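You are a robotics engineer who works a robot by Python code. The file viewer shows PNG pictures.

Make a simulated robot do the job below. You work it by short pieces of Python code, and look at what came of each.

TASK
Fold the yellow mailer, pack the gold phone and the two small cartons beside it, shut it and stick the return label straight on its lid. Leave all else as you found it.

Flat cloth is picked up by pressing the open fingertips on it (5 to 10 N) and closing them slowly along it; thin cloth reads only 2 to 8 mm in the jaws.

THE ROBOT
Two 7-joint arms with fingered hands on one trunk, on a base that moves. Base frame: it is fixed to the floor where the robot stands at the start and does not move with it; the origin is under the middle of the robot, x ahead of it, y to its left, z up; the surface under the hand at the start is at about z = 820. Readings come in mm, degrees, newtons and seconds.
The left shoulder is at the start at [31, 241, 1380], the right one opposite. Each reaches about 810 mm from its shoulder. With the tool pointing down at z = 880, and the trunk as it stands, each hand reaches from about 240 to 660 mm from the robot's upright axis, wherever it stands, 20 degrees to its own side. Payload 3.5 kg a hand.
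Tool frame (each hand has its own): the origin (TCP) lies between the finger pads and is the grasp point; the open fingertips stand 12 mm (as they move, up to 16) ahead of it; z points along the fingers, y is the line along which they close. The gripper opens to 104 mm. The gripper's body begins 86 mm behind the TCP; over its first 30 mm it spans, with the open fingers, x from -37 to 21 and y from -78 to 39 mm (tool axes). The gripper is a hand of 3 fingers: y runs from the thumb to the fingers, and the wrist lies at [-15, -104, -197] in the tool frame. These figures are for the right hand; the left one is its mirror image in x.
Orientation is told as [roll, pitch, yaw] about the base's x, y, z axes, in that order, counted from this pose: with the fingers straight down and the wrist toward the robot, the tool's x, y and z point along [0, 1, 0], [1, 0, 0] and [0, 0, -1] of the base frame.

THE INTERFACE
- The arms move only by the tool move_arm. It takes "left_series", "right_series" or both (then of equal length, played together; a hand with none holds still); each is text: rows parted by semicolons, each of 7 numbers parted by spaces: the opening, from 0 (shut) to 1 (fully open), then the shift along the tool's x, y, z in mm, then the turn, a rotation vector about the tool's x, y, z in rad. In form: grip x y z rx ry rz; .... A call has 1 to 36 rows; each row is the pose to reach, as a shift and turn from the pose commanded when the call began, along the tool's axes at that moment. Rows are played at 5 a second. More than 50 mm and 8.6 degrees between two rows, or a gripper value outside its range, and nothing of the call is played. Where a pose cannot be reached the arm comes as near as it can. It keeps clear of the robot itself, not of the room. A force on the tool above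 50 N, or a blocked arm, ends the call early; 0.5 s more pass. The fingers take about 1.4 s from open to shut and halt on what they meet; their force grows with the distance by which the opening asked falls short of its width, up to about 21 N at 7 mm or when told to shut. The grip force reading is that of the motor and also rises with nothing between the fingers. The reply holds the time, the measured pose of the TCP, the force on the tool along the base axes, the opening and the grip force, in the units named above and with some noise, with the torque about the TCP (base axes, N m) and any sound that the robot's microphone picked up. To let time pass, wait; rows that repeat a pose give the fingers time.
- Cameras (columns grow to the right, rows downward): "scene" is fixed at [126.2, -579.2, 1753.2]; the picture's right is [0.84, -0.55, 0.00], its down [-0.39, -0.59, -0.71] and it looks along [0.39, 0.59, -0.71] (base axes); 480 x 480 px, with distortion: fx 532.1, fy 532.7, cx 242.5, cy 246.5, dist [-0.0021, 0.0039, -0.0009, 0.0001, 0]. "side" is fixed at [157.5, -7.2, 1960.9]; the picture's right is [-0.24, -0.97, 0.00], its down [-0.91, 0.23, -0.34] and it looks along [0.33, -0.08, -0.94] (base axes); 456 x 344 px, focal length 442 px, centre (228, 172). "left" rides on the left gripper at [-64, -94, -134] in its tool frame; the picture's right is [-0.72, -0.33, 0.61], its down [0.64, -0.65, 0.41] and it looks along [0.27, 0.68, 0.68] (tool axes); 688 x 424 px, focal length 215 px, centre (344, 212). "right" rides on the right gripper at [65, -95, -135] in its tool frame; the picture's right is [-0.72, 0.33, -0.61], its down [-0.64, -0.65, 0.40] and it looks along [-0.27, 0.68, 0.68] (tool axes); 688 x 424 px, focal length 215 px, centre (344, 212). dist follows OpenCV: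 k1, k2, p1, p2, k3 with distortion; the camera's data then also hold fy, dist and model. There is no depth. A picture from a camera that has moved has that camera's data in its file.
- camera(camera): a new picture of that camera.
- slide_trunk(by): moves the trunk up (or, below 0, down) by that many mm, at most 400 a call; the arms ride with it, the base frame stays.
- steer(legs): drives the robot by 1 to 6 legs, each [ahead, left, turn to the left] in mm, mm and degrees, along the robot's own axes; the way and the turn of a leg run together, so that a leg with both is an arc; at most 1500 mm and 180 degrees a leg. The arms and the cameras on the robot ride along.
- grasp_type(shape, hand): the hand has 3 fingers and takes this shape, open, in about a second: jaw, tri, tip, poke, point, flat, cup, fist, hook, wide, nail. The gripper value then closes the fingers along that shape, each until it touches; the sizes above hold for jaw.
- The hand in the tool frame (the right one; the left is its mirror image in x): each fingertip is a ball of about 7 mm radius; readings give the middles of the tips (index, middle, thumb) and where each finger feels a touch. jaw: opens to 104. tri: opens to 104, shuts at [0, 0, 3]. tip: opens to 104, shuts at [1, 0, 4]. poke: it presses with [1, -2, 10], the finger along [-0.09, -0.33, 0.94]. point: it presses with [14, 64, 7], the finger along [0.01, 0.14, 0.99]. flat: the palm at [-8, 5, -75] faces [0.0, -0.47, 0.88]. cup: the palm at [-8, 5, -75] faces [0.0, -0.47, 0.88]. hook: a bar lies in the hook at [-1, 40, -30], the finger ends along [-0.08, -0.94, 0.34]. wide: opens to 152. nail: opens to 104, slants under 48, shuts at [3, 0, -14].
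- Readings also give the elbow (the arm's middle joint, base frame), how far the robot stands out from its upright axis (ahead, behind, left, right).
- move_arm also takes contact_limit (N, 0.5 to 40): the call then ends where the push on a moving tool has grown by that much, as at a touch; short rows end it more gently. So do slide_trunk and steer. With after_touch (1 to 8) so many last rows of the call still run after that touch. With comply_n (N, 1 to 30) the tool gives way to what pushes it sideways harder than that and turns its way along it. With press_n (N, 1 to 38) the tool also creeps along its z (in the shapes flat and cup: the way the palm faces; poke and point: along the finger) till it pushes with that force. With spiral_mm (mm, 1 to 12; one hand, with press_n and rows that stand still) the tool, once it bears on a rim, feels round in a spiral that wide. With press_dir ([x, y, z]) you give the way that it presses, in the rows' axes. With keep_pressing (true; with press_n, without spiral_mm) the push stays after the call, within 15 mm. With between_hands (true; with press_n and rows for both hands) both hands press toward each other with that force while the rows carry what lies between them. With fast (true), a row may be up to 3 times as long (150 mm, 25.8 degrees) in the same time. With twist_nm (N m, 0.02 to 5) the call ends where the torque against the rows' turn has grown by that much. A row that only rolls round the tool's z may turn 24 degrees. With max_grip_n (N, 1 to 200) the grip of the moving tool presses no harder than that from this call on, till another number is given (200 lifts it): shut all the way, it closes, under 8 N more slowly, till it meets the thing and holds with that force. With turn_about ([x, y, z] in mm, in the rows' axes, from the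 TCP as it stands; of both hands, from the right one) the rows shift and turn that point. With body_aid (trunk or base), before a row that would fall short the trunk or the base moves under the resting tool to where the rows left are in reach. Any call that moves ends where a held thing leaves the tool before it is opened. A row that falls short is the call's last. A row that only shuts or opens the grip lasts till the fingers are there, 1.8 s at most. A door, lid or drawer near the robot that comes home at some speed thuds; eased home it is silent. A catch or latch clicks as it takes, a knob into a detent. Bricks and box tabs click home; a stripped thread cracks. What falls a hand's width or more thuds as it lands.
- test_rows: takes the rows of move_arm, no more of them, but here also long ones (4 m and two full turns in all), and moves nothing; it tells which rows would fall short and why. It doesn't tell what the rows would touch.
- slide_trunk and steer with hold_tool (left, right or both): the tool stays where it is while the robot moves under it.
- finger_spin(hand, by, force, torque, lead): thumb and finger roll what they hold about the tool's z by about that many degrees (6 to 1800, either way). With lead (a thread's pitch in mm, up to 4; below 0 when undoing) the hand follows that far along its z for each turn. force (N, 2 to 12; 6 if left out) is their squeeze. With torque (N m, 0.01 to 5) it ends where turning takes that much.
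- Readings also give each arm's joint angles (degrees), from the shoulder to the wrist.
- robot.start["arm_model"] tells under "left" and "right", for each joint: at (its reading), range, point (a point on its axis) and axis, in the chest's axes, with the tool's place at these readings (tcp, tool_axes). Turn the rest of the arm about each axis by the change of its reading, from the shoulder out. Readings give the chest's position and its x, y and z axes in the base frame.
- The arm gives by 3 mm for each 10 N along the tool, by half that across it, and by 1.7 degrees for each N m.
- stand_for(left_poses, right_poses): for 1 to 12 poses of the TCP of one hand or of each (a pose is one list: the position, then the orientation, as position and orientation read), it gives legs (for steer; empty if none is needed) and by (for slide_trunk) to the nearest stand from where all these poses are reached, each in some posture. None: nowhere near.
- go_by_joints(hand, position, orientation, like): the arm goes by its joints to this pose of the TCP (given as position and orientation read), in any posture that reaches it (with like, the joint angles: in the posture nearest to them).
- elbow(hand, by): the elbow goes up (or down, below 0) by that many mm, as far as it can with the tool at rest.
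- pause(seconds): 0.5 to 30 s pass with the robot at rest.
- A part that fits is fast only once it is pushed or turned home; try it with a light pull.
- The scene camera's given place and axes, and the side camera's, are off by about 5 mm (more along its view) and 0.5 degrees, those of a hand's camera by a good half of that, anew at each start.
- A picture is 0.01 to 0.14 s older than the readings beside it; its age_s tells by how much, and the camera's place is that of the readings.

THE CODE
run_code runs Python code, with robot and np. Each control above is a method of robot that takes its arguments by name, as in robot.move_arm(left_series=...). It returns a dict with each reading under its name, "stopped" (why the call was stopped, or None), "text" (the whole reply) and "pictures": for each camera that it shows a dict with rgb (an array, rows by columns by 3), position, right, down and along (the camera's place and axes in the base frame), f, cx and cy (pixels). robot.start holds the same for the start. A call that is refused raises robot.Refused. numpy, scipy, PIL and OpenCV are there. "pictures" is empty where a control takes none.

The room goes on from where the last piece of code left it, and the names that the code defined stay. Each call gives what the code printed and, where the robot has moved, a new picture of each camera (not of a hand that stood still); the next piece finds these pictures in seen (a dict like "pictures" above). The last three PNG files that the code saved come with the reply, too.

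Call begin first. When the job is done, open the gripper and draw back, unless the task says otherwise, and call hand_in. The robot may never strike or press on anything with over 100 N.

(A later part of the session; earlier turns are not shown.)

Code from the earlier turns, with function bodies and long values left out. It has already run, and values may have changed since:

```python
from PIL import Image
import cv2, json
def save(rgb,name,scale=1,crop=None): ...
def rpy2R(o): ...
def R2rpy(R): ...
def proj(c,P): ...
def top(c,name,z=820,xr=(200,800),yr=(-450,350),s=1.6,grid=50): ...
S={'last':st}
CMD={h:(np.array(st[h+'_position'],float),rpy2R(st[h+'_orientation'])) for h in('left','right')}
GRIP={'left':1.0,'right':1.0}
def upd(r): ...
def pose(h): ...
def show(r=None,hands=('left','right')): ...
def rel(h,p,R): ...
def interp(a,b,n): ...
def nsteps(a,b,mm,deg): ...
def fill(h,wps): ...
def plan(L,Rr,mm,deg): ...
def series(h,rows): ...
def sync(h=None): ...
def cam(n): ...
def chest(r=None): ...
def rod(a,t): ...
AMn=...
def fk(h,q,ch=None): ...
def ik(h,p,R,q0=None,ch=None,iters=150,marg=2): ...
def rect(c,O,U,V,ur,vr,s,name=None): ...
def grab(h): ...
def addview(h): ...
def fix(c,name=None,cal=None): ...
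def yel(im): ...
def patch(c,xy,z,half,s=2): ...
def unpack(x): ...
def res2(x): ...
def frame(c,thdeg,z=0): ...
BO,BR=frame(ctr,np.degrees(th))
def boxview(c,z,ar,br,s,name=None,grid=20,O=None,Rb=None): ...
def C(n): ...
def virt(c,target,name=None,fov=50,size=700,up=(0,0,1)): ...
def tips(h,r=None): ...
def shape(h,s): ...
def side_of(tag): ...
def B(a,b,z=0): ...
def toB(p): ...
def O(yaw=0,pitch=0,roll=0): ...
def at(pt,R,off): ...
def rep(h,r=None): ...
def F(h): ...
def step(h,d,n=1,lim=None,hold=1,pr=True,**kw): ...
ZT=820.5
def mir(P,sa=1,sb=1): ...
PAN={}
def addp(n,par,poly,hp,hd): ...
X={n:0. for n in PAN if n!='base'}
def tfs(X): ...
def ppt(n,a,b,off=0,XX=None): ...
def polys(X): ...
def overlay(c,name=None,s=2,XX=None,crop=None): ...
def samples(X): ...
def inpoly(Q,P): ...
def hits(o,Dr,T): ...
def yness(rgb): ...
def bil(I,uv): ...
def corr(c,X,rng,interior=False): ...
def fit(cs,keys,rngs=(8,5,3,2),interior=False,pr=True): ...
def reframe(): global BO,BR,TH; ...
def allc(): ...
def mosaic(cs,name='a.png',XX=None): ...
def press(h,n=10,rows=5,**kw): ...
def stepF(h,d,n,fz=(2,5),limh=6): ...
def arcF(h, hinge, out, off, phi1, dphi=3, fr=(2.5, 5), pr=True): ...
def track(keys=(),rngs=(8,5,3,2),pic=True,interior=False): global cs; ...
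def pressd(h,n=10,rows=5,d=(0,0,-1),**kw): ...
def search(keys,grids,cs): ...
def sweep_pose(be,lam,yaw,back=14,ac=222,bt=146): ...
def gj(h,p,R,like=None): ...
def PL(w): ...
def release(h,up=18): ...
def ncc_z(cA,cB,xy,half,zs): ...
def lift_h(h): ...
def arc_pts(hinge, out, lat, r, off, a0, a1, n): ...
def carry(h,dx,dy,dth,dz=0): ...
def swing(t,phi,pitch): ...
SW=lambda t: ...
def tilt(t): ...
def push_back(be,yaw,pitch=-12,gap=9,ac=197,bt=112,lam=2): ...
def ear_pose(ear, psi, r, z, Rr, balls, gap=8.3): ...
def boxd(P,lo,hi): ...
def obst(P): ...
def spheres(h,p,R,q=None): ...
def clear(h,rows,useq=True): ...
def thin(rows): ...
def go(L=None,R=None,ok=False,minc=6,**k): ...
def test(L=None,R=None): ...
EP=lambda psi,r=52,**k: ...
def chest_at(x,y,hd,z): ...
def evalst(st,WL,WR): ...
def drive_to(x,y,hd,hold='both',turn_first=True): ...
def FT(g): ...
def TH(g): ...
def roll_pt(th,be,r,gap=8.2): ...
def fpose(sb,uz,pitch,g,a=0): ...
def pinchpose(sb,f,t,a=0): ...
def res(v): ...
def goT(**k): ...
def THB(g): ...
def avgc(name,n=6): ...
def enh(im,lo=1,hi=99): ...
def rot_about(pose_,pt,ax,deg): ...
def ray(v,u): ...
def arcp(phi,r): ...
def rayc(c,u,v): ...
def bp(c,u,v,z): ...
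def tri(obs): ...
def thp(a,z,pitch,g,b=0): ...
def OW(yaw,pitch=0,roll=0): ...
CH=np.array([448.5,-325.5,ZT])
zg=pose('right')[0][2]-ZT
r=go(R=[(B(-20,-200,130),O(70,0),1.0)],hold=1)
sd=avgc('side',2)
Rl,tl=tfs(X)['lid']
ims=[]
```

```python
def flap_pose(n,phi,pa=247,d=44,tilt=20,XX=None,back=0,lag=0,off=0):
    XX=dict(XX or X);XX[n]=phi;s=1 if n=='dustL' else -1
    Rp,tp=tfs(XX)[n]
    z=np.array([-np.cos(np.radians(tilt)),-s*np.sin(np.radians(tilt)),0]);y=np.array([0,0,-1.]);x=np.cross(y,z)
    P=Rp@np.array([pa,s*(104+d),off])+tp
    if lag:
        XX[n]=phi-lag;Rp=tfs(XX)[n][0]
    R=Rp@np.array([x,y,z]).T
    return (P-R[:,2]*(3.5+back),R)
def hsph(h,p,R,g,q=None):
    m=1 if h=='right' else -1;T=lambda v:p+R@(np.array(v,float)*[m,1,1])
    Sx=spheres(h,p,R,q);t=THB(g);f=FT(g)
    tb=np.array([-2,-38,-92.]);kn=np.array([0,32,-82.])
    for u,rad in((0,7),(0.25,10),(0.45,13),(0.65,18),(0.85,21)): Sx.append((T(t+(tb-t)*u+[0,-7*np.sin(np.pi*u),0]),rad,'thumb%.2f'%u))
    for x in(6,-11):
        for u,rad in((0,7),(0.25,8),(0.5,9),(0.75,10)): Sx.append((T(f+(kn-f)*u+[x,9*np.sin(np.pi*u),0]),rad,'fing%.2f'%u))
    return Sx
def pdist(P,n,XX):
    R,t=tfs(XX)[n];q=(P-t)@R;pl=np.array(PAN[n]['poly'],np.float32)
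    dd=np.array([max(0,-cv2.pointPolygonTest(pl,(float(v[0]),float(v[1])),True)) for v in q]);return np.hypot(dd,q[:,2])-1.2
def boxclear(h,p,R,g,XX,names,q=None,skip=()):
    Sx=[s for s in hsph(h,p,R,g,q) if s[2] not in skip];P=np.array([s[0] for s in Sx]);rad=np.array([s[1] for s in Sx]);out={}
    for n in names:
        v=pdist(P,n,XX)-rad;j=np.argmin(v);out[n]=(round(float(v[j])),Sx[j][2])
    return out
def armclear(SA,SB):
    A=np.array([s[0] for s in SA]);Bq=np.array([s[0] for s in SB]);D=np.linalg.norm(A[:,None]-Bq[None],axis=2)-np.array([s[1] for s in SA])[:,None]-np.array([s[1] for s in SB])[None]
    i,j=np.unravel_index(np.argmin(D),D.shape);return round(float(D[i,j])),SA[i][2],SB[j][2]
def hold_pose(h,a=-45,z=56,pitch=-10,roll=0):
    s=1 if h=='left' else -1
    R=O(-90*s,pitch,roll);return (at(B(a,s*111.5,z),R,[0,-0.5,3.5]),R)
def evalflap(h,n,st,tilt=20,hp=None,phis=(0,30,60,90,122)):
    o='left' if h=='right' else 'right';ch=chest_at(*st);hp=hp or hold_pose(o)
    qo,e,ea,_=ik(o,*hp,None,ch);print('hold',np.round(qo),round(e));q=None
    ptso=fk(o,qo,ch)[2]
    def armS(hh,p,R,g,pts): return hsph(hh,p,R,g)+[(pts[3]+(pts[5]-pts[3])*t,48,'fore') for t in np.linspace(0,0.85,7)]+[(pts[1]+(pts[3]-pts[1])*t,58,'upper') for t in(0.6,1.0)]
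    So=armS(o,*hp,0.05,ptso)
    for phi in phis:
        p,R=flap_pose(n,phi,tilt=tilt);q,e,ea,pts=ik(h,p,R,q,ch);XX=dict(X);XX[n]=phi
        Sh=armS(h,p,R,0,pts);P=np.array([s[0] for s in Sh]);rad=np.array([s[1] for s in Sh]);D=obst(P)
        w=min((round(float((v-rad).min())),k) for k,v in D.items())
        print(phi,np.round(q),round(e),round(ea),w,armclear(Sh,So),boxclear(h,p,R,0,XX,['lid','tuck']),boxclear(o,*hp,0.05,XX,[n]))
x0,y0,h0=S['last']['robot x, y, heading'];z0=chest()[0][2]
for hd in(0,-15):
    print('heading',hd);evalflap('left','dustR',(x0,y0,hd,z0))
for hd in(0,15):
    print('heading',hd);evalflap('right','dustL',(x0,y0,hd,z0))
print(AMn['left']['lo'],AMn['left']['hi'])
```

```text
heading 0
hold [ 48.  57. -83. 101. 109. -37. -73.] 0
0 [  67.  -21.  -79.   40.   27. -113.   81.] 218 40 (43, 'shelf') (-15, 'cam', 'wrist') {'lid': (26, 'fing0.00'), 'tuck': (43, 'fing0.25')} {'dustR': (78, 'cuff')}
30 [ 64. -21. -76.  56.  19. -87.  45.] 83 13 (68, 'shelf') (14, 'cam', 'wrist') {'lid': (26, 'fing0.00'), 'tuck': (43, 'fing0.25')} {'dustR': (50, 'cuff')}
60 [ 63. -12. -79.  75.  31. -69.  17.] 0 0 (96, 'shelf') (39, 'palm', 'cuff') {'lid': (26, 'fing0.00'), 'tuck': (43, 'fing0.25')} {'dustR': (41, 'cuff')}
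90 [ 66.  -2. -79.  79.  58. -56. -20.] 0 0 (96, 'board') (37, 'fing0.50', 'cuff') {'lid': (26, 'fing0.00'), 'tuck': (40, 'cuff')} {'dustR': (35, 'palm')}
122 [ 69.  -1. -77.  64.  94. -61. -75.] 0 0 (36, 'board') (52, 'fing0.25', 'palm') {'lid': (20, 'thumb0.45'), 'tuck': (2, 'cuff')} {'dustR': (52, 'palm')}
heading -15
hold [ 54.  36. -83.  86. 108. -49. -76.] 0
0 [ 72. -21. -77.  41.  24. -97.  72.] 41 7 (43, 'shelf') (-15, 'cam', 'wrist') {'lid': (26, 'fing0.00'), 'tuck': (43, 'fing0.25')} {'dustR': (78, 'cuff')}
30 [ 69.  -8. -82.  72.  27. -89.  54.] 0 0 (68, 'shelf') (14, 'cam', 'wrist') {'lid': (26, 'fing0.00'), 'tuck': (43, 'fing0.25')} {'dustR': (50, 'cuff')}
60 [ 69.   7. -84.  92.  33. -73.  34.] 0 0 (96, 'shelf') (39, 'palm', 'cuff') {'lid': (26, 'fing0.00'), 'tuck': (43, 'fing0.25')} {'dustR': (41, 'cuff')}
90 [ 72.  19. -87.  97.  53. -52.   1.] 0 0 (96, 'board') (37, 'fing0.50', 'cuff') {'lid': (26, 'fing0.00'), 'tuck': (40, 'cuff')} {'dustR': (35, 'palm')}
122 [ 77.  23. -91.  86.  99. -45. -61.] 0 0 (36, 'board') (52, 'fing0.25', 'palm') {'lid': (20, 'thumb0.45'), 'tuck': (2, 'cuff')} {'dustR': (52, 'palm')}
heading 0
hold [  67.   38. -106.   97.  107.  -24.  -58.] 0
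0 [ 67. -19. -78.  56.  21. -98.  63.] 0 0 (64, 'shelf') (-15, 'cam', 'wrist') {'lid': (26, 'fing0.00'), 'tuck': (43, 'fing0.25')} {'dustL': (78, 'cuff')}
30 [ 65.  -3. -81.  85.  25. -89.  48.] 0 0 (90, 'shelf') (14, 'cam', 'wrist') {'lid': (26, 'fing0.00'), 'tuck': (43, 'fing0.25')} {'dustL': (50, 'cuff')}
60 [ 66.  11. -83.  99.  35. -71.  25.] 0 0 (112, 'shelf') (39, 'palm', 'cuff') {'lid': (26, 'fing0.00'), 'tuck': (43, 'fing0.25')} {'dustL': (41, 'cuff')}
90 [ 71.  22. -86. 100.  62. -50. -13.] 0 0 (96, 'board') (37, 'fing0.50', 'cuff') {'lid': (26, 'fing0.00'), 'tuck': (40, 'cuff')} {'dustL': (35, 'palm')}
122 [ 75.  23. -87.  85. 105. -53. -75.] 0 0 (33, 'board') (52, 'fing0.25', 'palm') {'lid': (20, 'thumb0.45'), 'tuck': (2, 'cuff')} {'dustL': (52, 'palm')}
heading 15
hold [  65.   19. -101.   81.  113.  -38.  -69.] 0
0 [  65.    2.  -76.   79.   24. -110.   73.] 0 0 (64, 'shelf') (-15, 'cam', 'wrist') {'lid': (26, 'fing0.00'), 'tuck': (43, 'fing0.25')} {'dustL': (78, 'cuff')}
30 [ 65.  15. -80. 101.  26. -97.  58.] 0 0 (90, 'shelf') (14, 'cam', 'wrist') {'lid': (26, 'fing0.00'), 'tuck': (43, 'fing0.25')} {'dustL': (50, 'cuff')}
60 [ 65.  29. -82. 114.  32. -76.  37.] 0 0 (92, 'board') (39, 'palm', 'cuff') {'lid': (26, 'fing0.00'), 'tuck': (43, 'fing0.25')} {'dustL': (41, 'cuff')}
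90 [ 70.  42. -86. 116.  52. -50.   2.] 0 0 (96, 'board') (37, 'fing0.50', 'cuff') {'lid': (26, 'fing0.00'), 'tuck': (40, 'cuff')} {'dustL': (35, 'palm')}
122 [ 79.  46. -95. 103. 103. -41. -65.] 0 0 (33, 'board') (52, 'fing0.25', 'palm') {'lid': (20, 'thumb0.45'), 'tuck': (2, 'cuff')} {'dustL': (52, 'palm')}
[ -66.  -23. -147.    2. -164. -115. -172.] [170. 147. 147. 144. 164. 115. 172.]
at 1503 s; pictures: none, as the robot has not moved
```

```python
def evalflap(h,n,st,tilt=20,hp=None,phis=(0,30,60,90,114)):
    o='left' if h=='right' else 'right';ch=chest_at(*st);hp=hp or hold_pose(o)
    qo,e,ea,_=ik(o,*hp,None,ch);print('hold',np.round(qo),round(e));q=None
    ptso=fk(o,qo,ch)[2]
    def armS(hh,p,R,g,pts): return hsph(hh,p,R,g)+[(pts[3]+(pts[5]-pts[3])*t,48,'fore') for t in np.linspace(0,0.85,7)]+[(pts[1]+(pts[3]-pts[1])*t,58,'upper') for t in(0.6,1.0)]
    So=armS(o,*hp,0.05,ptso)
    for phi in phis:
        p,R=flap_pose(n,phi,tilt=tilt,lag=max(0,(phi-80)*0.2));q,e,ea,pts=ik(h,p,R,q,ch);XX=dict(X);XX[n]=phi
        Sh=armS(h,p,R,0,pts);P=np.array([s[0] for s in Sh]);rad=np.array([s[1] for s in Sh]);D=obst(P)
        w=min((round(float((v-rad).min())),k) for k,v in D.items())
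        print(phi,np.round(q),round(e),round(ea),w,armclear(Sh,So),boxclear(h,p,R,0,XX,['lid','tuck']),boxclear(o,*hp,0.05,XX,[n]))
hp=hold_pose('right',a=-48,roll=-18);print(toB(hp[0]+hp[1]@[-15,-104,-197]))
hp2=hold_pose('right',a=-48,roll=18);print(toB(hp2[0]+hp2[1]@[-15,-104,-197]))
HR=hp if toB(hp[0]+hp[1]@[-15,-104,-197])[0]<toB(hp2[0]+hp2[1]@[-15,-104,-197])[0] else hp2
for st in [(x0,y0,-20,z0),(x0,y0-80,-10,z0),(x0,y0-80,-10,z0+60),(x0,y0,-20,z0+60)]:
    print(st);evalflap('left','dustR',st,tilt=10,hp=HR)
```

```text
[ -95.7 -247.3  230.4]
[  28.2 -245.7  221.3]
(4.9, 5.7, -20, np.float64(1317.3))
hold [ 52.  38. -85.  96.  95. -33. -78.] 0
0 [ 77.  -8. -89.  62.  41. -93.  85.] 0 0 (41, 'shelf') (47, 'cam', 'wrist') {'lid': (26, 'fing0.00'), 'tuck': (36, 'palm')} {'dustR': (108, 'fing0.00')}
30 [ 78.   5. -92.  84.  41. -80.  70.] 0 0 (60, 'shelf') (42, 'cam', 'wrist') {'lid': (26, 'fing0.00'), 'tuck': (36, 'palm')} {'dustR': (93, 'cuff')}
60 [ 79.  17. -94.  96.  47. -61.  45.] 0 0 (83, 'shelf') (86, 'thumb0.25', 'palm') {'lid': (26, 'fing0.00'), 'tuck': (34, 'palm')} {'dustR': (77, 'palm')}
90 [ 82.  25. -98.  96.  69. -42.   6.] 0 0 (72, 'board') (79, 'fing0.00', 'palm') {'lid': (25, 'fing0.00'), 'tuck': (21, 'cuff')} {'dustR': (65, 'palm')}
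114 [ 83.  27. -99.  90.  97. -41. -35.] 0 0 (38, 'board') (82, 'fing0.00', 'palm') {'lid': (24, 'fing0.00'), 'tuck': (2, 'cuff')} {'dustR': (74, 'fing0.75')}
(4.9, -74.3, -10, np.float64(1317.3))
hold [ 50.  40. -90. 106.  63. -25. -40.] 0
0 [ 76.  -5. -90.  73.  40. -93.  83.] 0 0 (41, 'shelf') (47, 'cam', 'wrist') {'lid': (26, 'fing0.00'), 'tuck': (36, 'palm')} {'dustR': (108, 'fing0.00')}
30 [ 77.   8. -93.  92.  41. -78.  65.] 0 0 (60, 'shelf') (42, 'cam', 'wrist') {'lid': (26, 'fing0.00'), 'tuck': (36, 'palm')} {'dustR': (93, 'cuff')}
60 [ 79.  19. -95. 100.  50. -57.  38.] 0 0 (83, 'shelf') (86, 'thumb0.25', 'palm') {'lid': (26, 'fing0.00'), 'tuck': (34, 'palm')} {'dustR': (77, 'palm')}
90 [  84.   25. -100.   98.   78.  -40.   -7.] 0 0 (72, 'board') (79, 'fing0.00', 'palm') {'lid': (25, 'fing0.00'), 'tuck': (21, 'cuff')} {'dustR': (65, 'palm')}
114 [ 83.  27. -99.  90. 105. -44. -48.] 0 0 (38, 'board') (82, 'fing0.00', 'palm') {'lid': (24, 'fing0.00'), 'tuck': (2, 'cuff')} {'dustR': (74, 'fing0.75')}
(4.9, -74.3, -10, np.float64(1377.3))
hold [ 48.  35. -95.  94.  72. -16. -53.] 0
0 [ 68.  -6. -90.  66.  32. -88.  82.] 0 0 (41, 'shelf') (47, 'cam', 'wrist') {'lid': (26, 'fing0.00'), 'tuck': (36, 'palm')} {'dustR': (108, 'fing0.00')}
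30 [ 69.   7. -94.  86.  33. -73.  64.] 0 0 (60, 'shelf') (42, 'cam', 'wrist') {'lid': (26, 'fing0.00'), 'tuck': (36, 'palm')} {'dustR': (93, 'cuff')}
60 [ 73.  17. -98.  95.  43. -52.  38.] 0 0 (83, 'shelf') (86, 'thumb0.25', 'palm') {'lid': (26, 'fing0.00'), 'tuck': (34, 'palm')} {'dustR': (77, 'palm')}
90 [  82.   22. -108.   92.   77.  -31.   -8.] 0 0 (72, 'board') (79, 'fing0.00', 'palm') {'lid': (25, 'fing0.00'), 'tuck': (21, 'cuff')} {'dustR': (65, 'palm')}
114 [  81.   23. -108.   84.  111.  -35.  -57.] 0 0 (38, 'board') (82, 'fing0.00', 'palm') {'lid': (24, 'fing0.00'), 'tuck': (2, 'cuff')} {'dustR': (74, 'fing0.75')}
(4.9, 5.7, -20, np.float64(1377.3))
hold [ 46.  33. -84.  83. 102. -32. -92.] 0
0 [ 69. -11. -89.  53.  34. -87.  84.] 0 0 (41, 'shelf') (47, 'cam', 'wrist') {'lid': (26, 'fing0.00'), 'tuck': (36, 'palm')} {'dustR': (108, 'fing0.00')}
30 [ 70.   4. -93.  78.  34. -75.  69.] 0 0 (60, 'shelf') (42, 'cam', 'wrist') {'lid': (26, 'fing0.00'), 'tuck': (36, 'palm')} {'dustR': (93, 'cuff')}
60 [ 72.  15. -96.  90.  40. -56.  45.] 0 0 (83, 'shelf') (86, 'thumb0.25', 'palm') {'lid': (26, 'fing0.00'), 'tuck': (34, 'palm')} {'dustR': (77, 'palm')}
90 [  79.   22. -104.   90.   66.  -35.    6.] 0 0 (72, 'board') (79, 'fing0.00', 'palm') {'lid': (25, 'fing0.00'), 'tuck': (21, 'cuff')} {'dustR': (65, 'palm')}
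114 [  81.   24. -107.   84.  102.  -32.  -42.] 0 0 (38, 'board') (82, 'fing0.00', 'palm') {'lid': (24, 'fing0.00'), 'tuck': (2, 'cuff')} {'dustR': (74, 'fing0.75')}
at 1503 s; pictures: none, as the robot has not moved
```

```python
r=drive_to(x0,y0,-20,hold='both');sync()
HR=hold_pose('right',a=-48,roll=-18)
W=[(HR[0]+BR@[0,-20,70],HR[1],0.35),(HR[0]+[0,0,35],)]
test(R=W+[(HR[0],)])
r=go(R=W,hold=1,quiet=True)
r=go(R=[(HR[0],)],mm=5,contact_limit=2.5,hold=1);rep('right')
virt(C('right'),HR[0],'b.png',fov=60,size=700);
```

```text
None [6.8, 3.0, -19.7] [23.0, -1.6, 1318.8] []
left [79.3, 78.9, -114.0, 125.6, 68.6, -25.1, -7.0] [298.1, 464.7, 1285.3]
right [64.6, 41.9, -81.9, 93.6, 94.6, -52.2, -47.3] [103.8, -478.6, 1203.2]
right clearance (101.9, 'table', 'palm', 5)
['every row is in reach']
t 1513.1 stopped None
  right [347.7, -167.8, 878.8] [-18.0, -10.0, 87.5] F [0.4, 0.3, -0.6] op 36.7 gf 0.1
right tcp [ -50.5 -112.9   58.3] tips [[-54.8, -87.0, 57.3], [-38.0, -88.8, 63.1], [-49.3, -137.8, 51.2]] F [ 0.4  0.3 -0.6] op 36.7 {}
at 1514 s; pictures: scene, right, side, b.png
```

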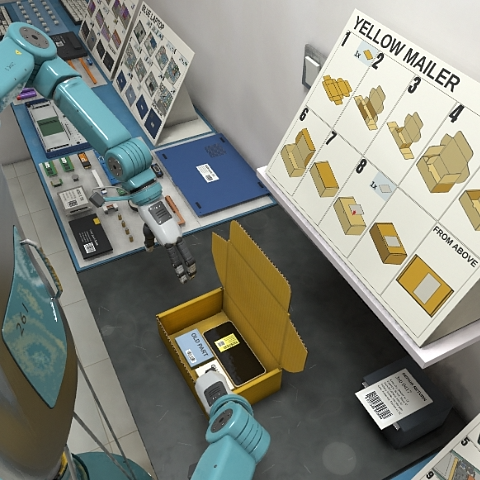

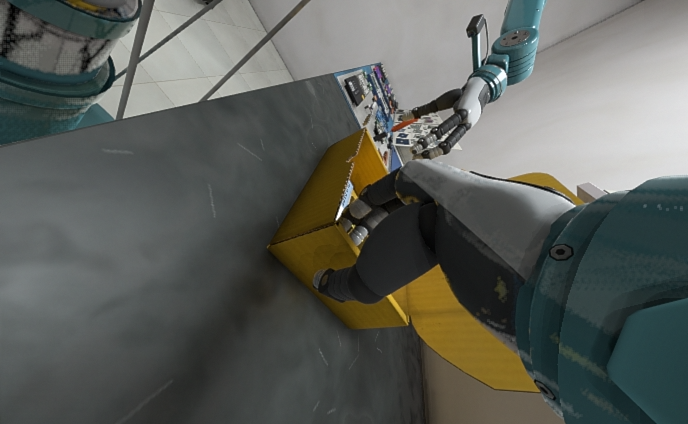

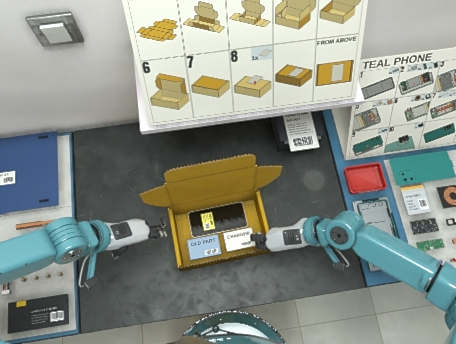

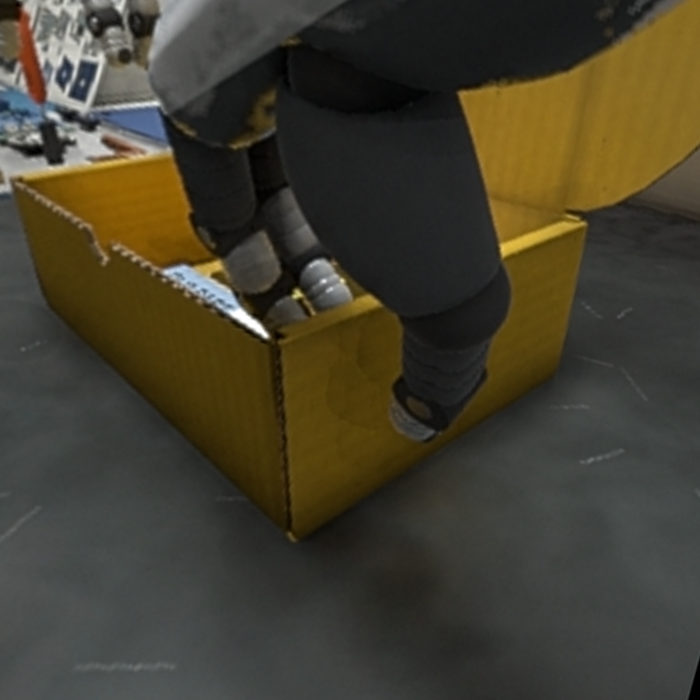

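```python
r=go(R=[(HR[0]+BR@[7,1,-4],)],mm=3,hold=1,quiet=True)
r=go(R=[(None,None,0.15),(None,None,0.0)],hold=5,max_grip_n=18);rep('right')
r=pressd('right',9,8)
P0f=flap_pose('dustR',0,tilt=15);Pa=flap_pose('dustR',0,tilt=15,back=55)
W=[(B(-20,150,260),O(-50,0),0.35),(B(-20,0,290),O(-25,0)),(B(10,-130,290),Pa[1]),(Pa[0]+[0,0,15],),Pa]
test(L=W+[P0f]+[flap_pose('dustR',ph,tilt=15,lag=max(0,(ph-80)*0.2)) for ph in(20,40,60,80,100,114)])
```

```text
t 1520.5 stopped None
  right [355.2, -166.4, 875.0] [-18.0, -10.0, 87.4] F [0.0, 0.9, 0.4] op 11.5 gf 18.2
right tcp [ -43.  -111.2   54.5] tips [[-48.0, -100.1, 52.0], [-31.8, -98.9, 56.7], [-42.8, -119.5, 52.4]] F [-0.   0.9  0.4] op 11.5 {'right_mean force': [0.07, -0.04, 0.22], 'right_touch': [[5.8, 5.4, 1.9], [-12.7, 6.8, 2.1], [0.4, -4.0, 1.8]]}
right tcp [ -42.9 -112.1   53.3] tips [[-47.9, -101.0, 50.8], [-31.7, -99.8, 55.6], [-43.3, -120.1, 50.4]] F [-2.1 -1.2  9.6] op 11.7 {'right_mean force': [-1.89, -1.31, 8.35], 'right_touch': [[5.7, 6.5, 2.2], [-12.8, 6.9, 2.2], [0.3, -4.0, 2.2]]}
left clearance (6.7, 'shelf', 'palm', 14)
['left hand would fall short: row 1, 2 (row 1: joint 4 at its end (1 is at the shoulder); short by 31.0 mm and 5.0 degrees; another posture of the arm reaches the last pose; with body_aid the robot looks for a place from which the rows are in reach)']
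at 1524 s; pictures: scene, right, side
```

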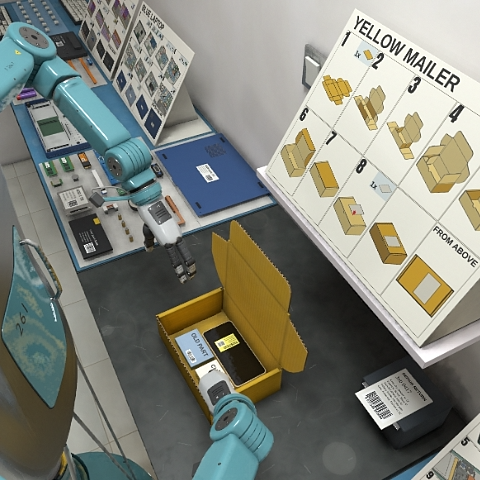

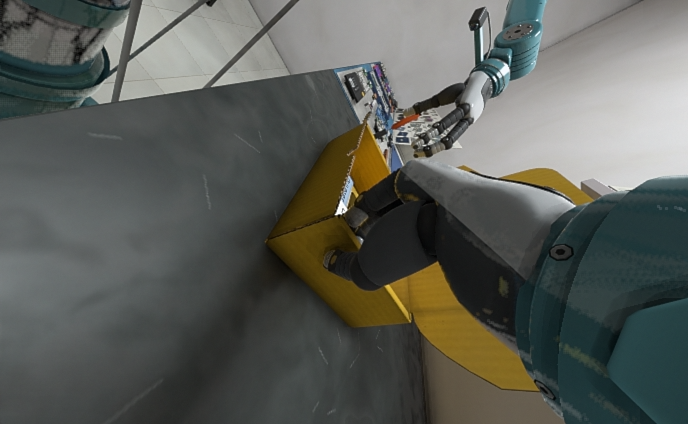

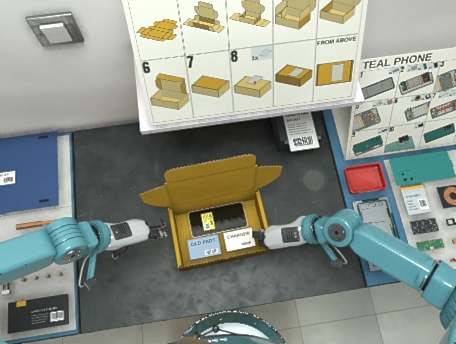

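```python
def fullclear(h,W,XX=None,names=('lid','tuck','dustL','dustR','front','back','sideL','sideR'),other=True):
    XX=XX or X;o='left' if h=='right' else 'right'
    rows=plan(W if h=='left' else None,W if h=='right' else None,12,5)[h]
    So=hsph(o,*CMD[o],GRIP[o],S['last'][o+'_joint angles']);q=None;best={}
    for i,(p,R,g) in enumerate(rows):
        q=ik(h,p,R,q,iters=25)[0];Sh=hsph(h,p,R,g,q)
        d=boxclear(h,p,R,g,XX,names,q)
        if other: d['other']=armclear(Sh,So)
        P=np.array([s[0] for s in Sh]);rad=np.array([s[1] for s in Sh])
        for k,v in obst(P).items(): j=np.argmin(v-rad);d[k]=(round(float((v-rad)[j])),Sh[j][2])
        v=P[:,2]-ZT-rad;j=np.argmin(v);d['tab']=(round(float(v[j])),Sh[j][2])
        for k,v in d.items():
            if k not in best or v[0]<best[k][0]: best[k]=tuple(v)+(i,)
    print(h,len(rows),{k:v for k,v in best.items() if v[0]<30})
track(['back','lid'],(4,2),pic=False);reframe()
P0f=flap_pose('dustR',0,tilt=15);Pa=flap_pose('dustR',0,tilt=15,back=34)
W=[(B(15,130,170),O(-60,0),0.25),(B(25,0,205),O(-40,0)),(B(35,-110,213),O(-10,0)),(Pa[0]+BR@[-35,0,4],Pa[1]),Pa]
fullclear('left',W+[P0f])
test(L=W+[P0f]+[flap_pose('dustR',ph,tilt=15,lag=max(0,(ph-80)*0.2)) for ph in(20,40,60,80,100,114)])
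```

```text
fit {'x': 402.1, 'y': -55.9, 'th': -2.3, 'back': 87.6, 'lid': -2.3} [227, 250, 108, 127] med 0.33
left 40 {'lid': (18, 'fing0.25', 29), 'tuck': (11, 'fing0.50', 27), 'dustR': (7, 'fing0.00', 34), 'shelf': (16, 'palm', 36)}
left clearance (28.1, 'shelf', 'palm', 12)
['every row is in reach']
at 1529 s; pictures: scene, side
```

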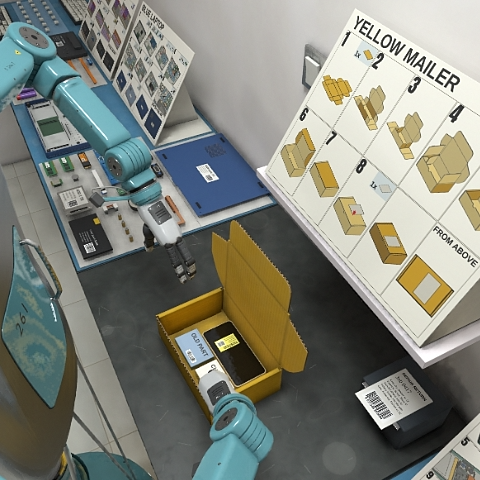

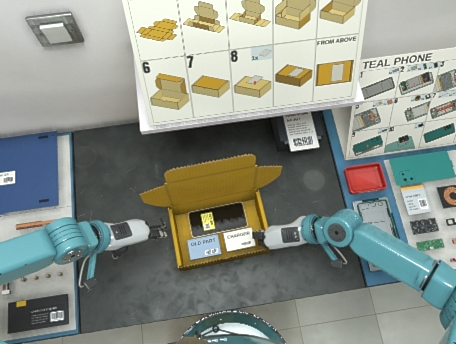

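```python
W=[(B(15,130,170),O(-60,0),0.25),(B(20,0,205),O(-40,0)),(B(22,-115,213),O(-10,0)),(Pa[0]+BR@[-45,0,4],Pa[1])]
r=go(L=W,mm=22,quiet=True)
r=go(L=[Pa],mm=8,hold=1,contact_limit=4);rep('left');rep('right');print(r['left_joint angles'])
virt(C('left'),P0f[0],'b.png',fov=70,size=800);
```

```text
t 1537.6 stopped None
  left [484.0, -217.9, 1030.9] [15.1, 4.8, -2.1] F [0.4, 0.6, 0.5] op 27.3 gf 0.1
left tcp [  88.4 -158.5  210.4] tips [[107.5, -162.7, 203.3], [107.9, -147.3, 207.5], [67.2, -158.2, 209.3]] F [0.4 0.6 0.5] op 27.3 {}
right tcp [ -42.4 -113.3   53.1] tips [[-46.4, -102.9, 50.3], [-30.7, -103.1, 55.4], [-42.0, -122.1, 50.3]] F [-1.3  0.   8.9] op 11.2 {'right_touch': [[5.1, 5.1, 1.5], [-11.2, 6.2, 2.5], [-0.2, -4.1, 2.3]]}
[80.9, -15.2, -88.4, 51.3, 43.8, -95.9, 77.9]
at 1538 s; pictures: scene, left, side, b.png
```

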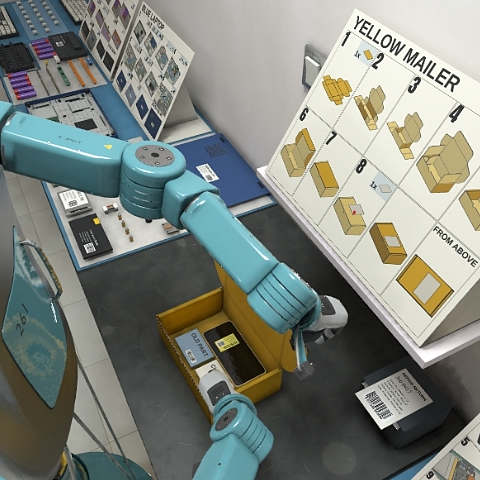

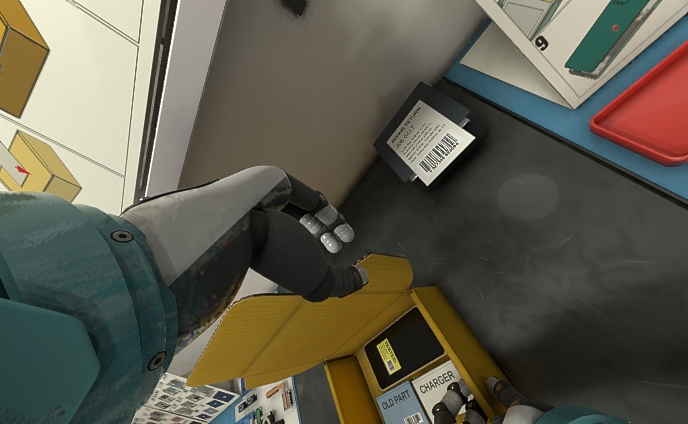

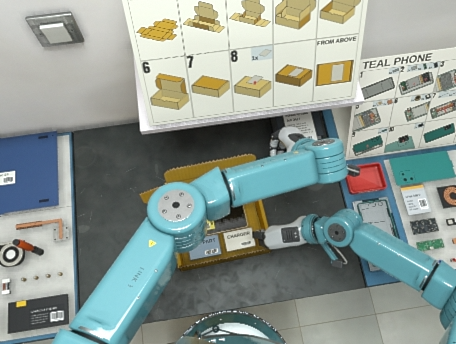

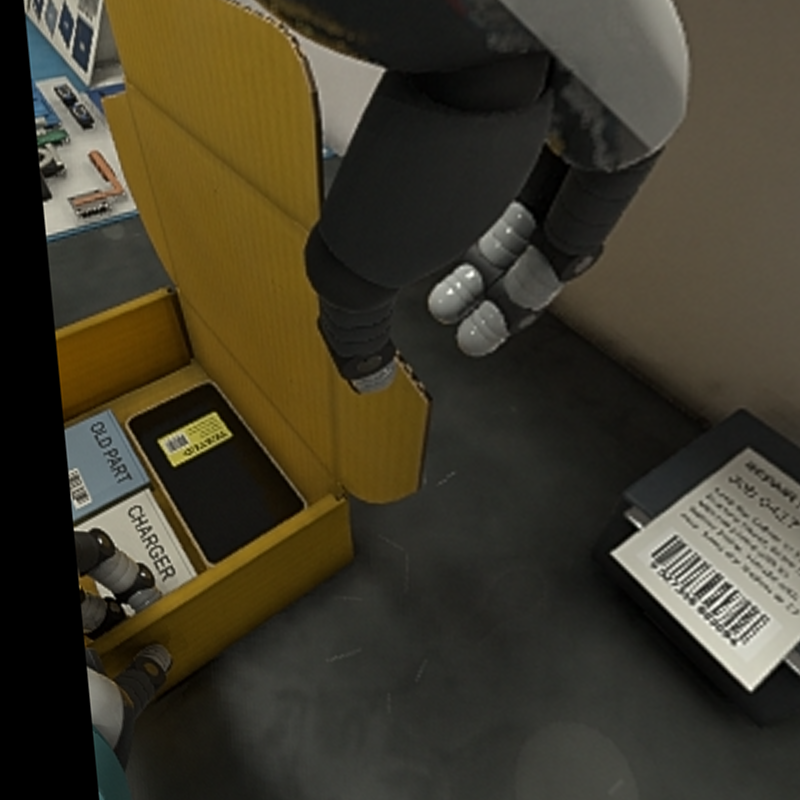

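```python
LV=[avgc('left',3)]
r=go(L=[P0f],mm=6,contact_limit=3,hold=1,quiet=True);rep('left')
r=go(L=[(None,None,0.1),(None,None,0.0)],hold=5,max_grip_n=200,quiet=True);rep('left');print(r['left_finger_force'])
XF=dict(X)
def fp(n,ph): return flap_pose(n,ph,tilt=15,lag=max(0,(ph-80)*0.2),XX=XF)
for ph0 in(0,20,40):
    r=go(L=[fp('dustR',ph) for ph in(ph0+5,ph0+10,ph0+15,ph0+20)],deg=6,hold=1,quiet=True)
    print(ph0+20,F('left').round(1),F('right').round(1),r['left_opening'],r['left_ft_torque'],r.get('left_touch'))
    if r['stopped'] or np.linalg.norm(F('left'))>10: break
X['dustR']=ph0+20
track(['back','lid','dustR'],(8,5,3,2))
```

```text
left tcp [  84.2 -149.6  178. ] tips [[103.3, -153.8, 171.0], [103.7, -138.4, 175.1], [63.1, -149.3, 176.8]] F [-0.1  0.2  0.4] op 27.3 {}
left tcp [  85.  -148.7  177.6] tips [[90.9, -153.5, 173.4], [90.9, -137.1, 176.7], [77.6, -148.2, 176.8]] F [-0.5 -1.2 -1.1] op 4.8 {'left_mean force': [0.14, -0.08, -0.02], 'left_touch': [[-5.1, 2.5, 2.6], [10.6, 0.2, 3.8], [0.6, -2.0, 1.5]]}
21.2
20 [ 1.5 -2.6 -3.2] [-1.8  1.4  8.7] 5.2 [-0.05, 0.0, 0.04] [[-6.8, 1.6, 3.1], [11.0, -0.5, 3.0], [0.3, -2.0, 0.9]]
  !! left off by 3.3 mm 0.2 deg [0.3 0.5 3.3]
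40 [ 1.1  0.4 -3.3] [-2.1  0.1  9.4] 3.8 [0.02, -0.04, 0.03] [[-9.0, 2.3, 3.3], [9.2, 0.1, 2.6], [-1.0, -2.6, 0.8]]
60 [ 1.  -0.8 -3. ] [-1.4  0.4  8.4] 3.8 [0.0, -0.02, 0.02] [[-9.6, 1.7, 3.5], [10.1, 0.5, 2.8], [-2.1, -2.0, 2.0]]
fit {'x': 403.0, 'y': -55.6, 'th': -2.1, 'back': 93.1, 'lid': -8.4, 'dustR': 57.6} [152, 180, 8, 109] med 0.22
at 1546 s; pictures: scene, left, side, a.png
```

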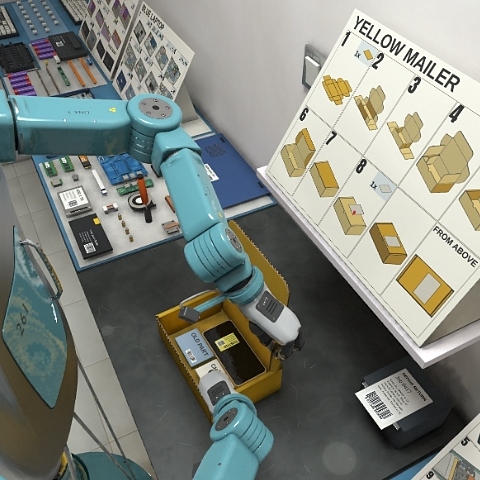

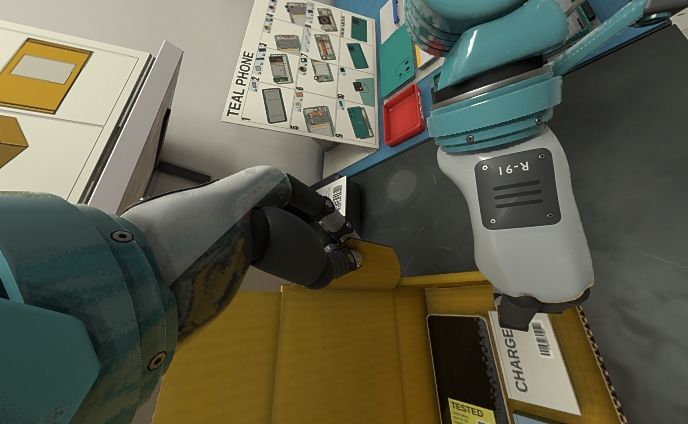

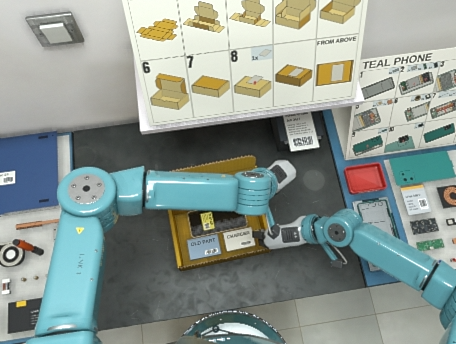

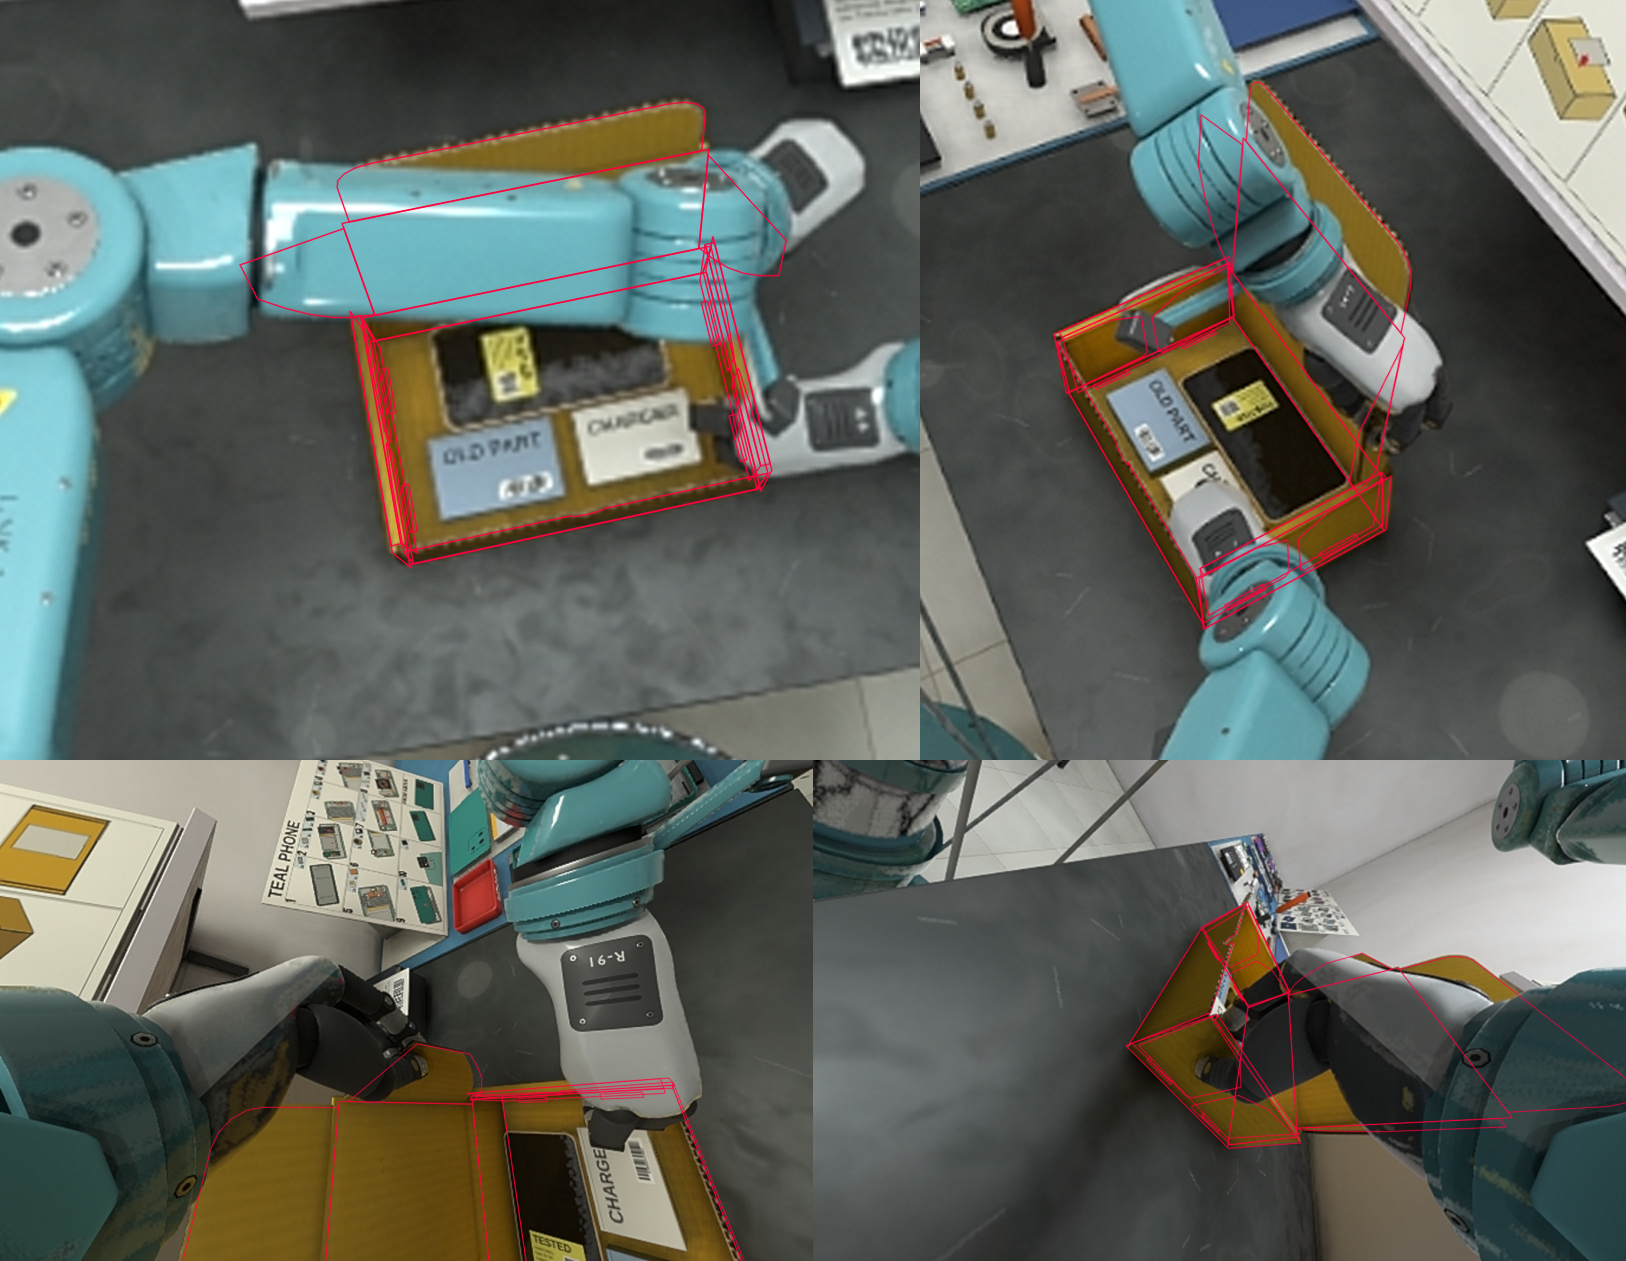

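```python
dz=-2.0
def fpz(n,ph): p,R=fp(n,ph);return (p+[0,0,dz],R)
for ph in(60,68,76,84,92,100,107,114):
    r=go(L=[fpz('dustR',ph)],deg=5,hold=2,quiet=True);f=np.array(r['left_mean force'])@BR
    print(ph,dz,f.round(1),F('right').round(1),r['left_opening'],r['left_ft_torque'],r.get('left_touch'))
    if f[2]<-1: dz-=0.7
    if f[2]>1.5: dz+=0.7
    if r['stopped'] or np.linalg.norm(F('left'))>10: break
X['dustR']=ph-3;X['back']=89;X['lid']=-3
track(['back','lid','dustR','tuck'],(8,5,3,2))
```

```text
60 -2.0 [ 2.2 -0.2 -2.8] [-1.3  0.4  7.6] 3.8 [0.04, -0.06, 0.06] [[-10.2, 1.2, 2.6], [9.8, 0.2, 3.1], [-0.8, -1.3, 2.5]]
68 -2.7 [ 0.1 -2.5 -1.7] [-0.8  0.4  9.9] 4.7 [-0.02, 0.02, -0.05] [[-1.2, 2.4, 2.1], [10.1, 2.5, 2.9], [2.2, -1.3, 1.0]]
  !! left off by 4.1 mm 0.5 deg [-0.9 -1.7  3.6]
76 -3.4000000000000004 [-0.3 -2.6  0.5] [-0.1 -0.4  9.9] 4.2 [-0.04, 0.02, 0.01] [[-4.2, 2.1, 1.7], [11.7, 0.8, 3.6], [0.8, -1.0, 1.8]]
  !! left off by 3.7 mm 0.2 deg [-1.6 -1.   3.2]
84 -3.4000000000000004 [-0.2 -2.6 -0.3] [-0.5 -0.1  9.5] 4.2 [-0.03, 0.04, -0.02] [[-3.6, 1.8, 2.6], [11.0, 0.3, 1.8], [1.3, -0.2, 0.6]]
  !! left off by 4.6 mm 0.2 deg [ 0.1 -2.1  4.1]
92 -3.4000000000000004 [-0.6 -1.9  1.6] [-0.2 -0.3  9.7] 4.2 [-0.02, -0.01, -0.01] [[-3.7, 1.6, 1.8], [10.8, 1.6, 3.7], [1.2, -0.8, 0.2]]
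  !! left off by 4.3 mm 0.3 deg [-0.5 -0.6  4.2]
100 -2.7 [-0.1 -0.3  0.6] [-1.2  0.2  9.3] 3.5 [-0.01, -0.06, 0.1] [[-10.1, -0.2, 1.0], [11.1, 0.3, 2.8], [0.2, -2.1, 1.2]]
  !! left off by 4.1 mm 0.3 deg [-0.8 -0.9  3.9]
107 -2.7 [-0.2 -1.3  0.1] [-1.1  1.6  8.9] 3.8 [-0.01, 0.04, 0.0] [[-5.9, 0.7, 2.8], [10.0, 1.8, 4.1], [0.0, -1.1, 0.4]]
  !! left off by 5.0 mm 0.2 deg [-0.6 -1.2  4.8]
114 -2.7 [-0.8 -2.   2.1] [0.6 0.1 9. ] 3.8 [-0.03, -0.03, -0.01] [[-5.6, 1.3, 2.1], [10.2, 2.1, 4.2], [-0.9, -2.2, 1.6]]
fit {'x': 403.9, 'y': -57.2, 'th': -2.3, 'back': 86.0, 'lid': -0.3, 'dustR': 110.6, 'tuck': -2.5} [168, 231, 49, 97] med 0.33
at 1553 s; pictures: scene, left, side, a.png
```

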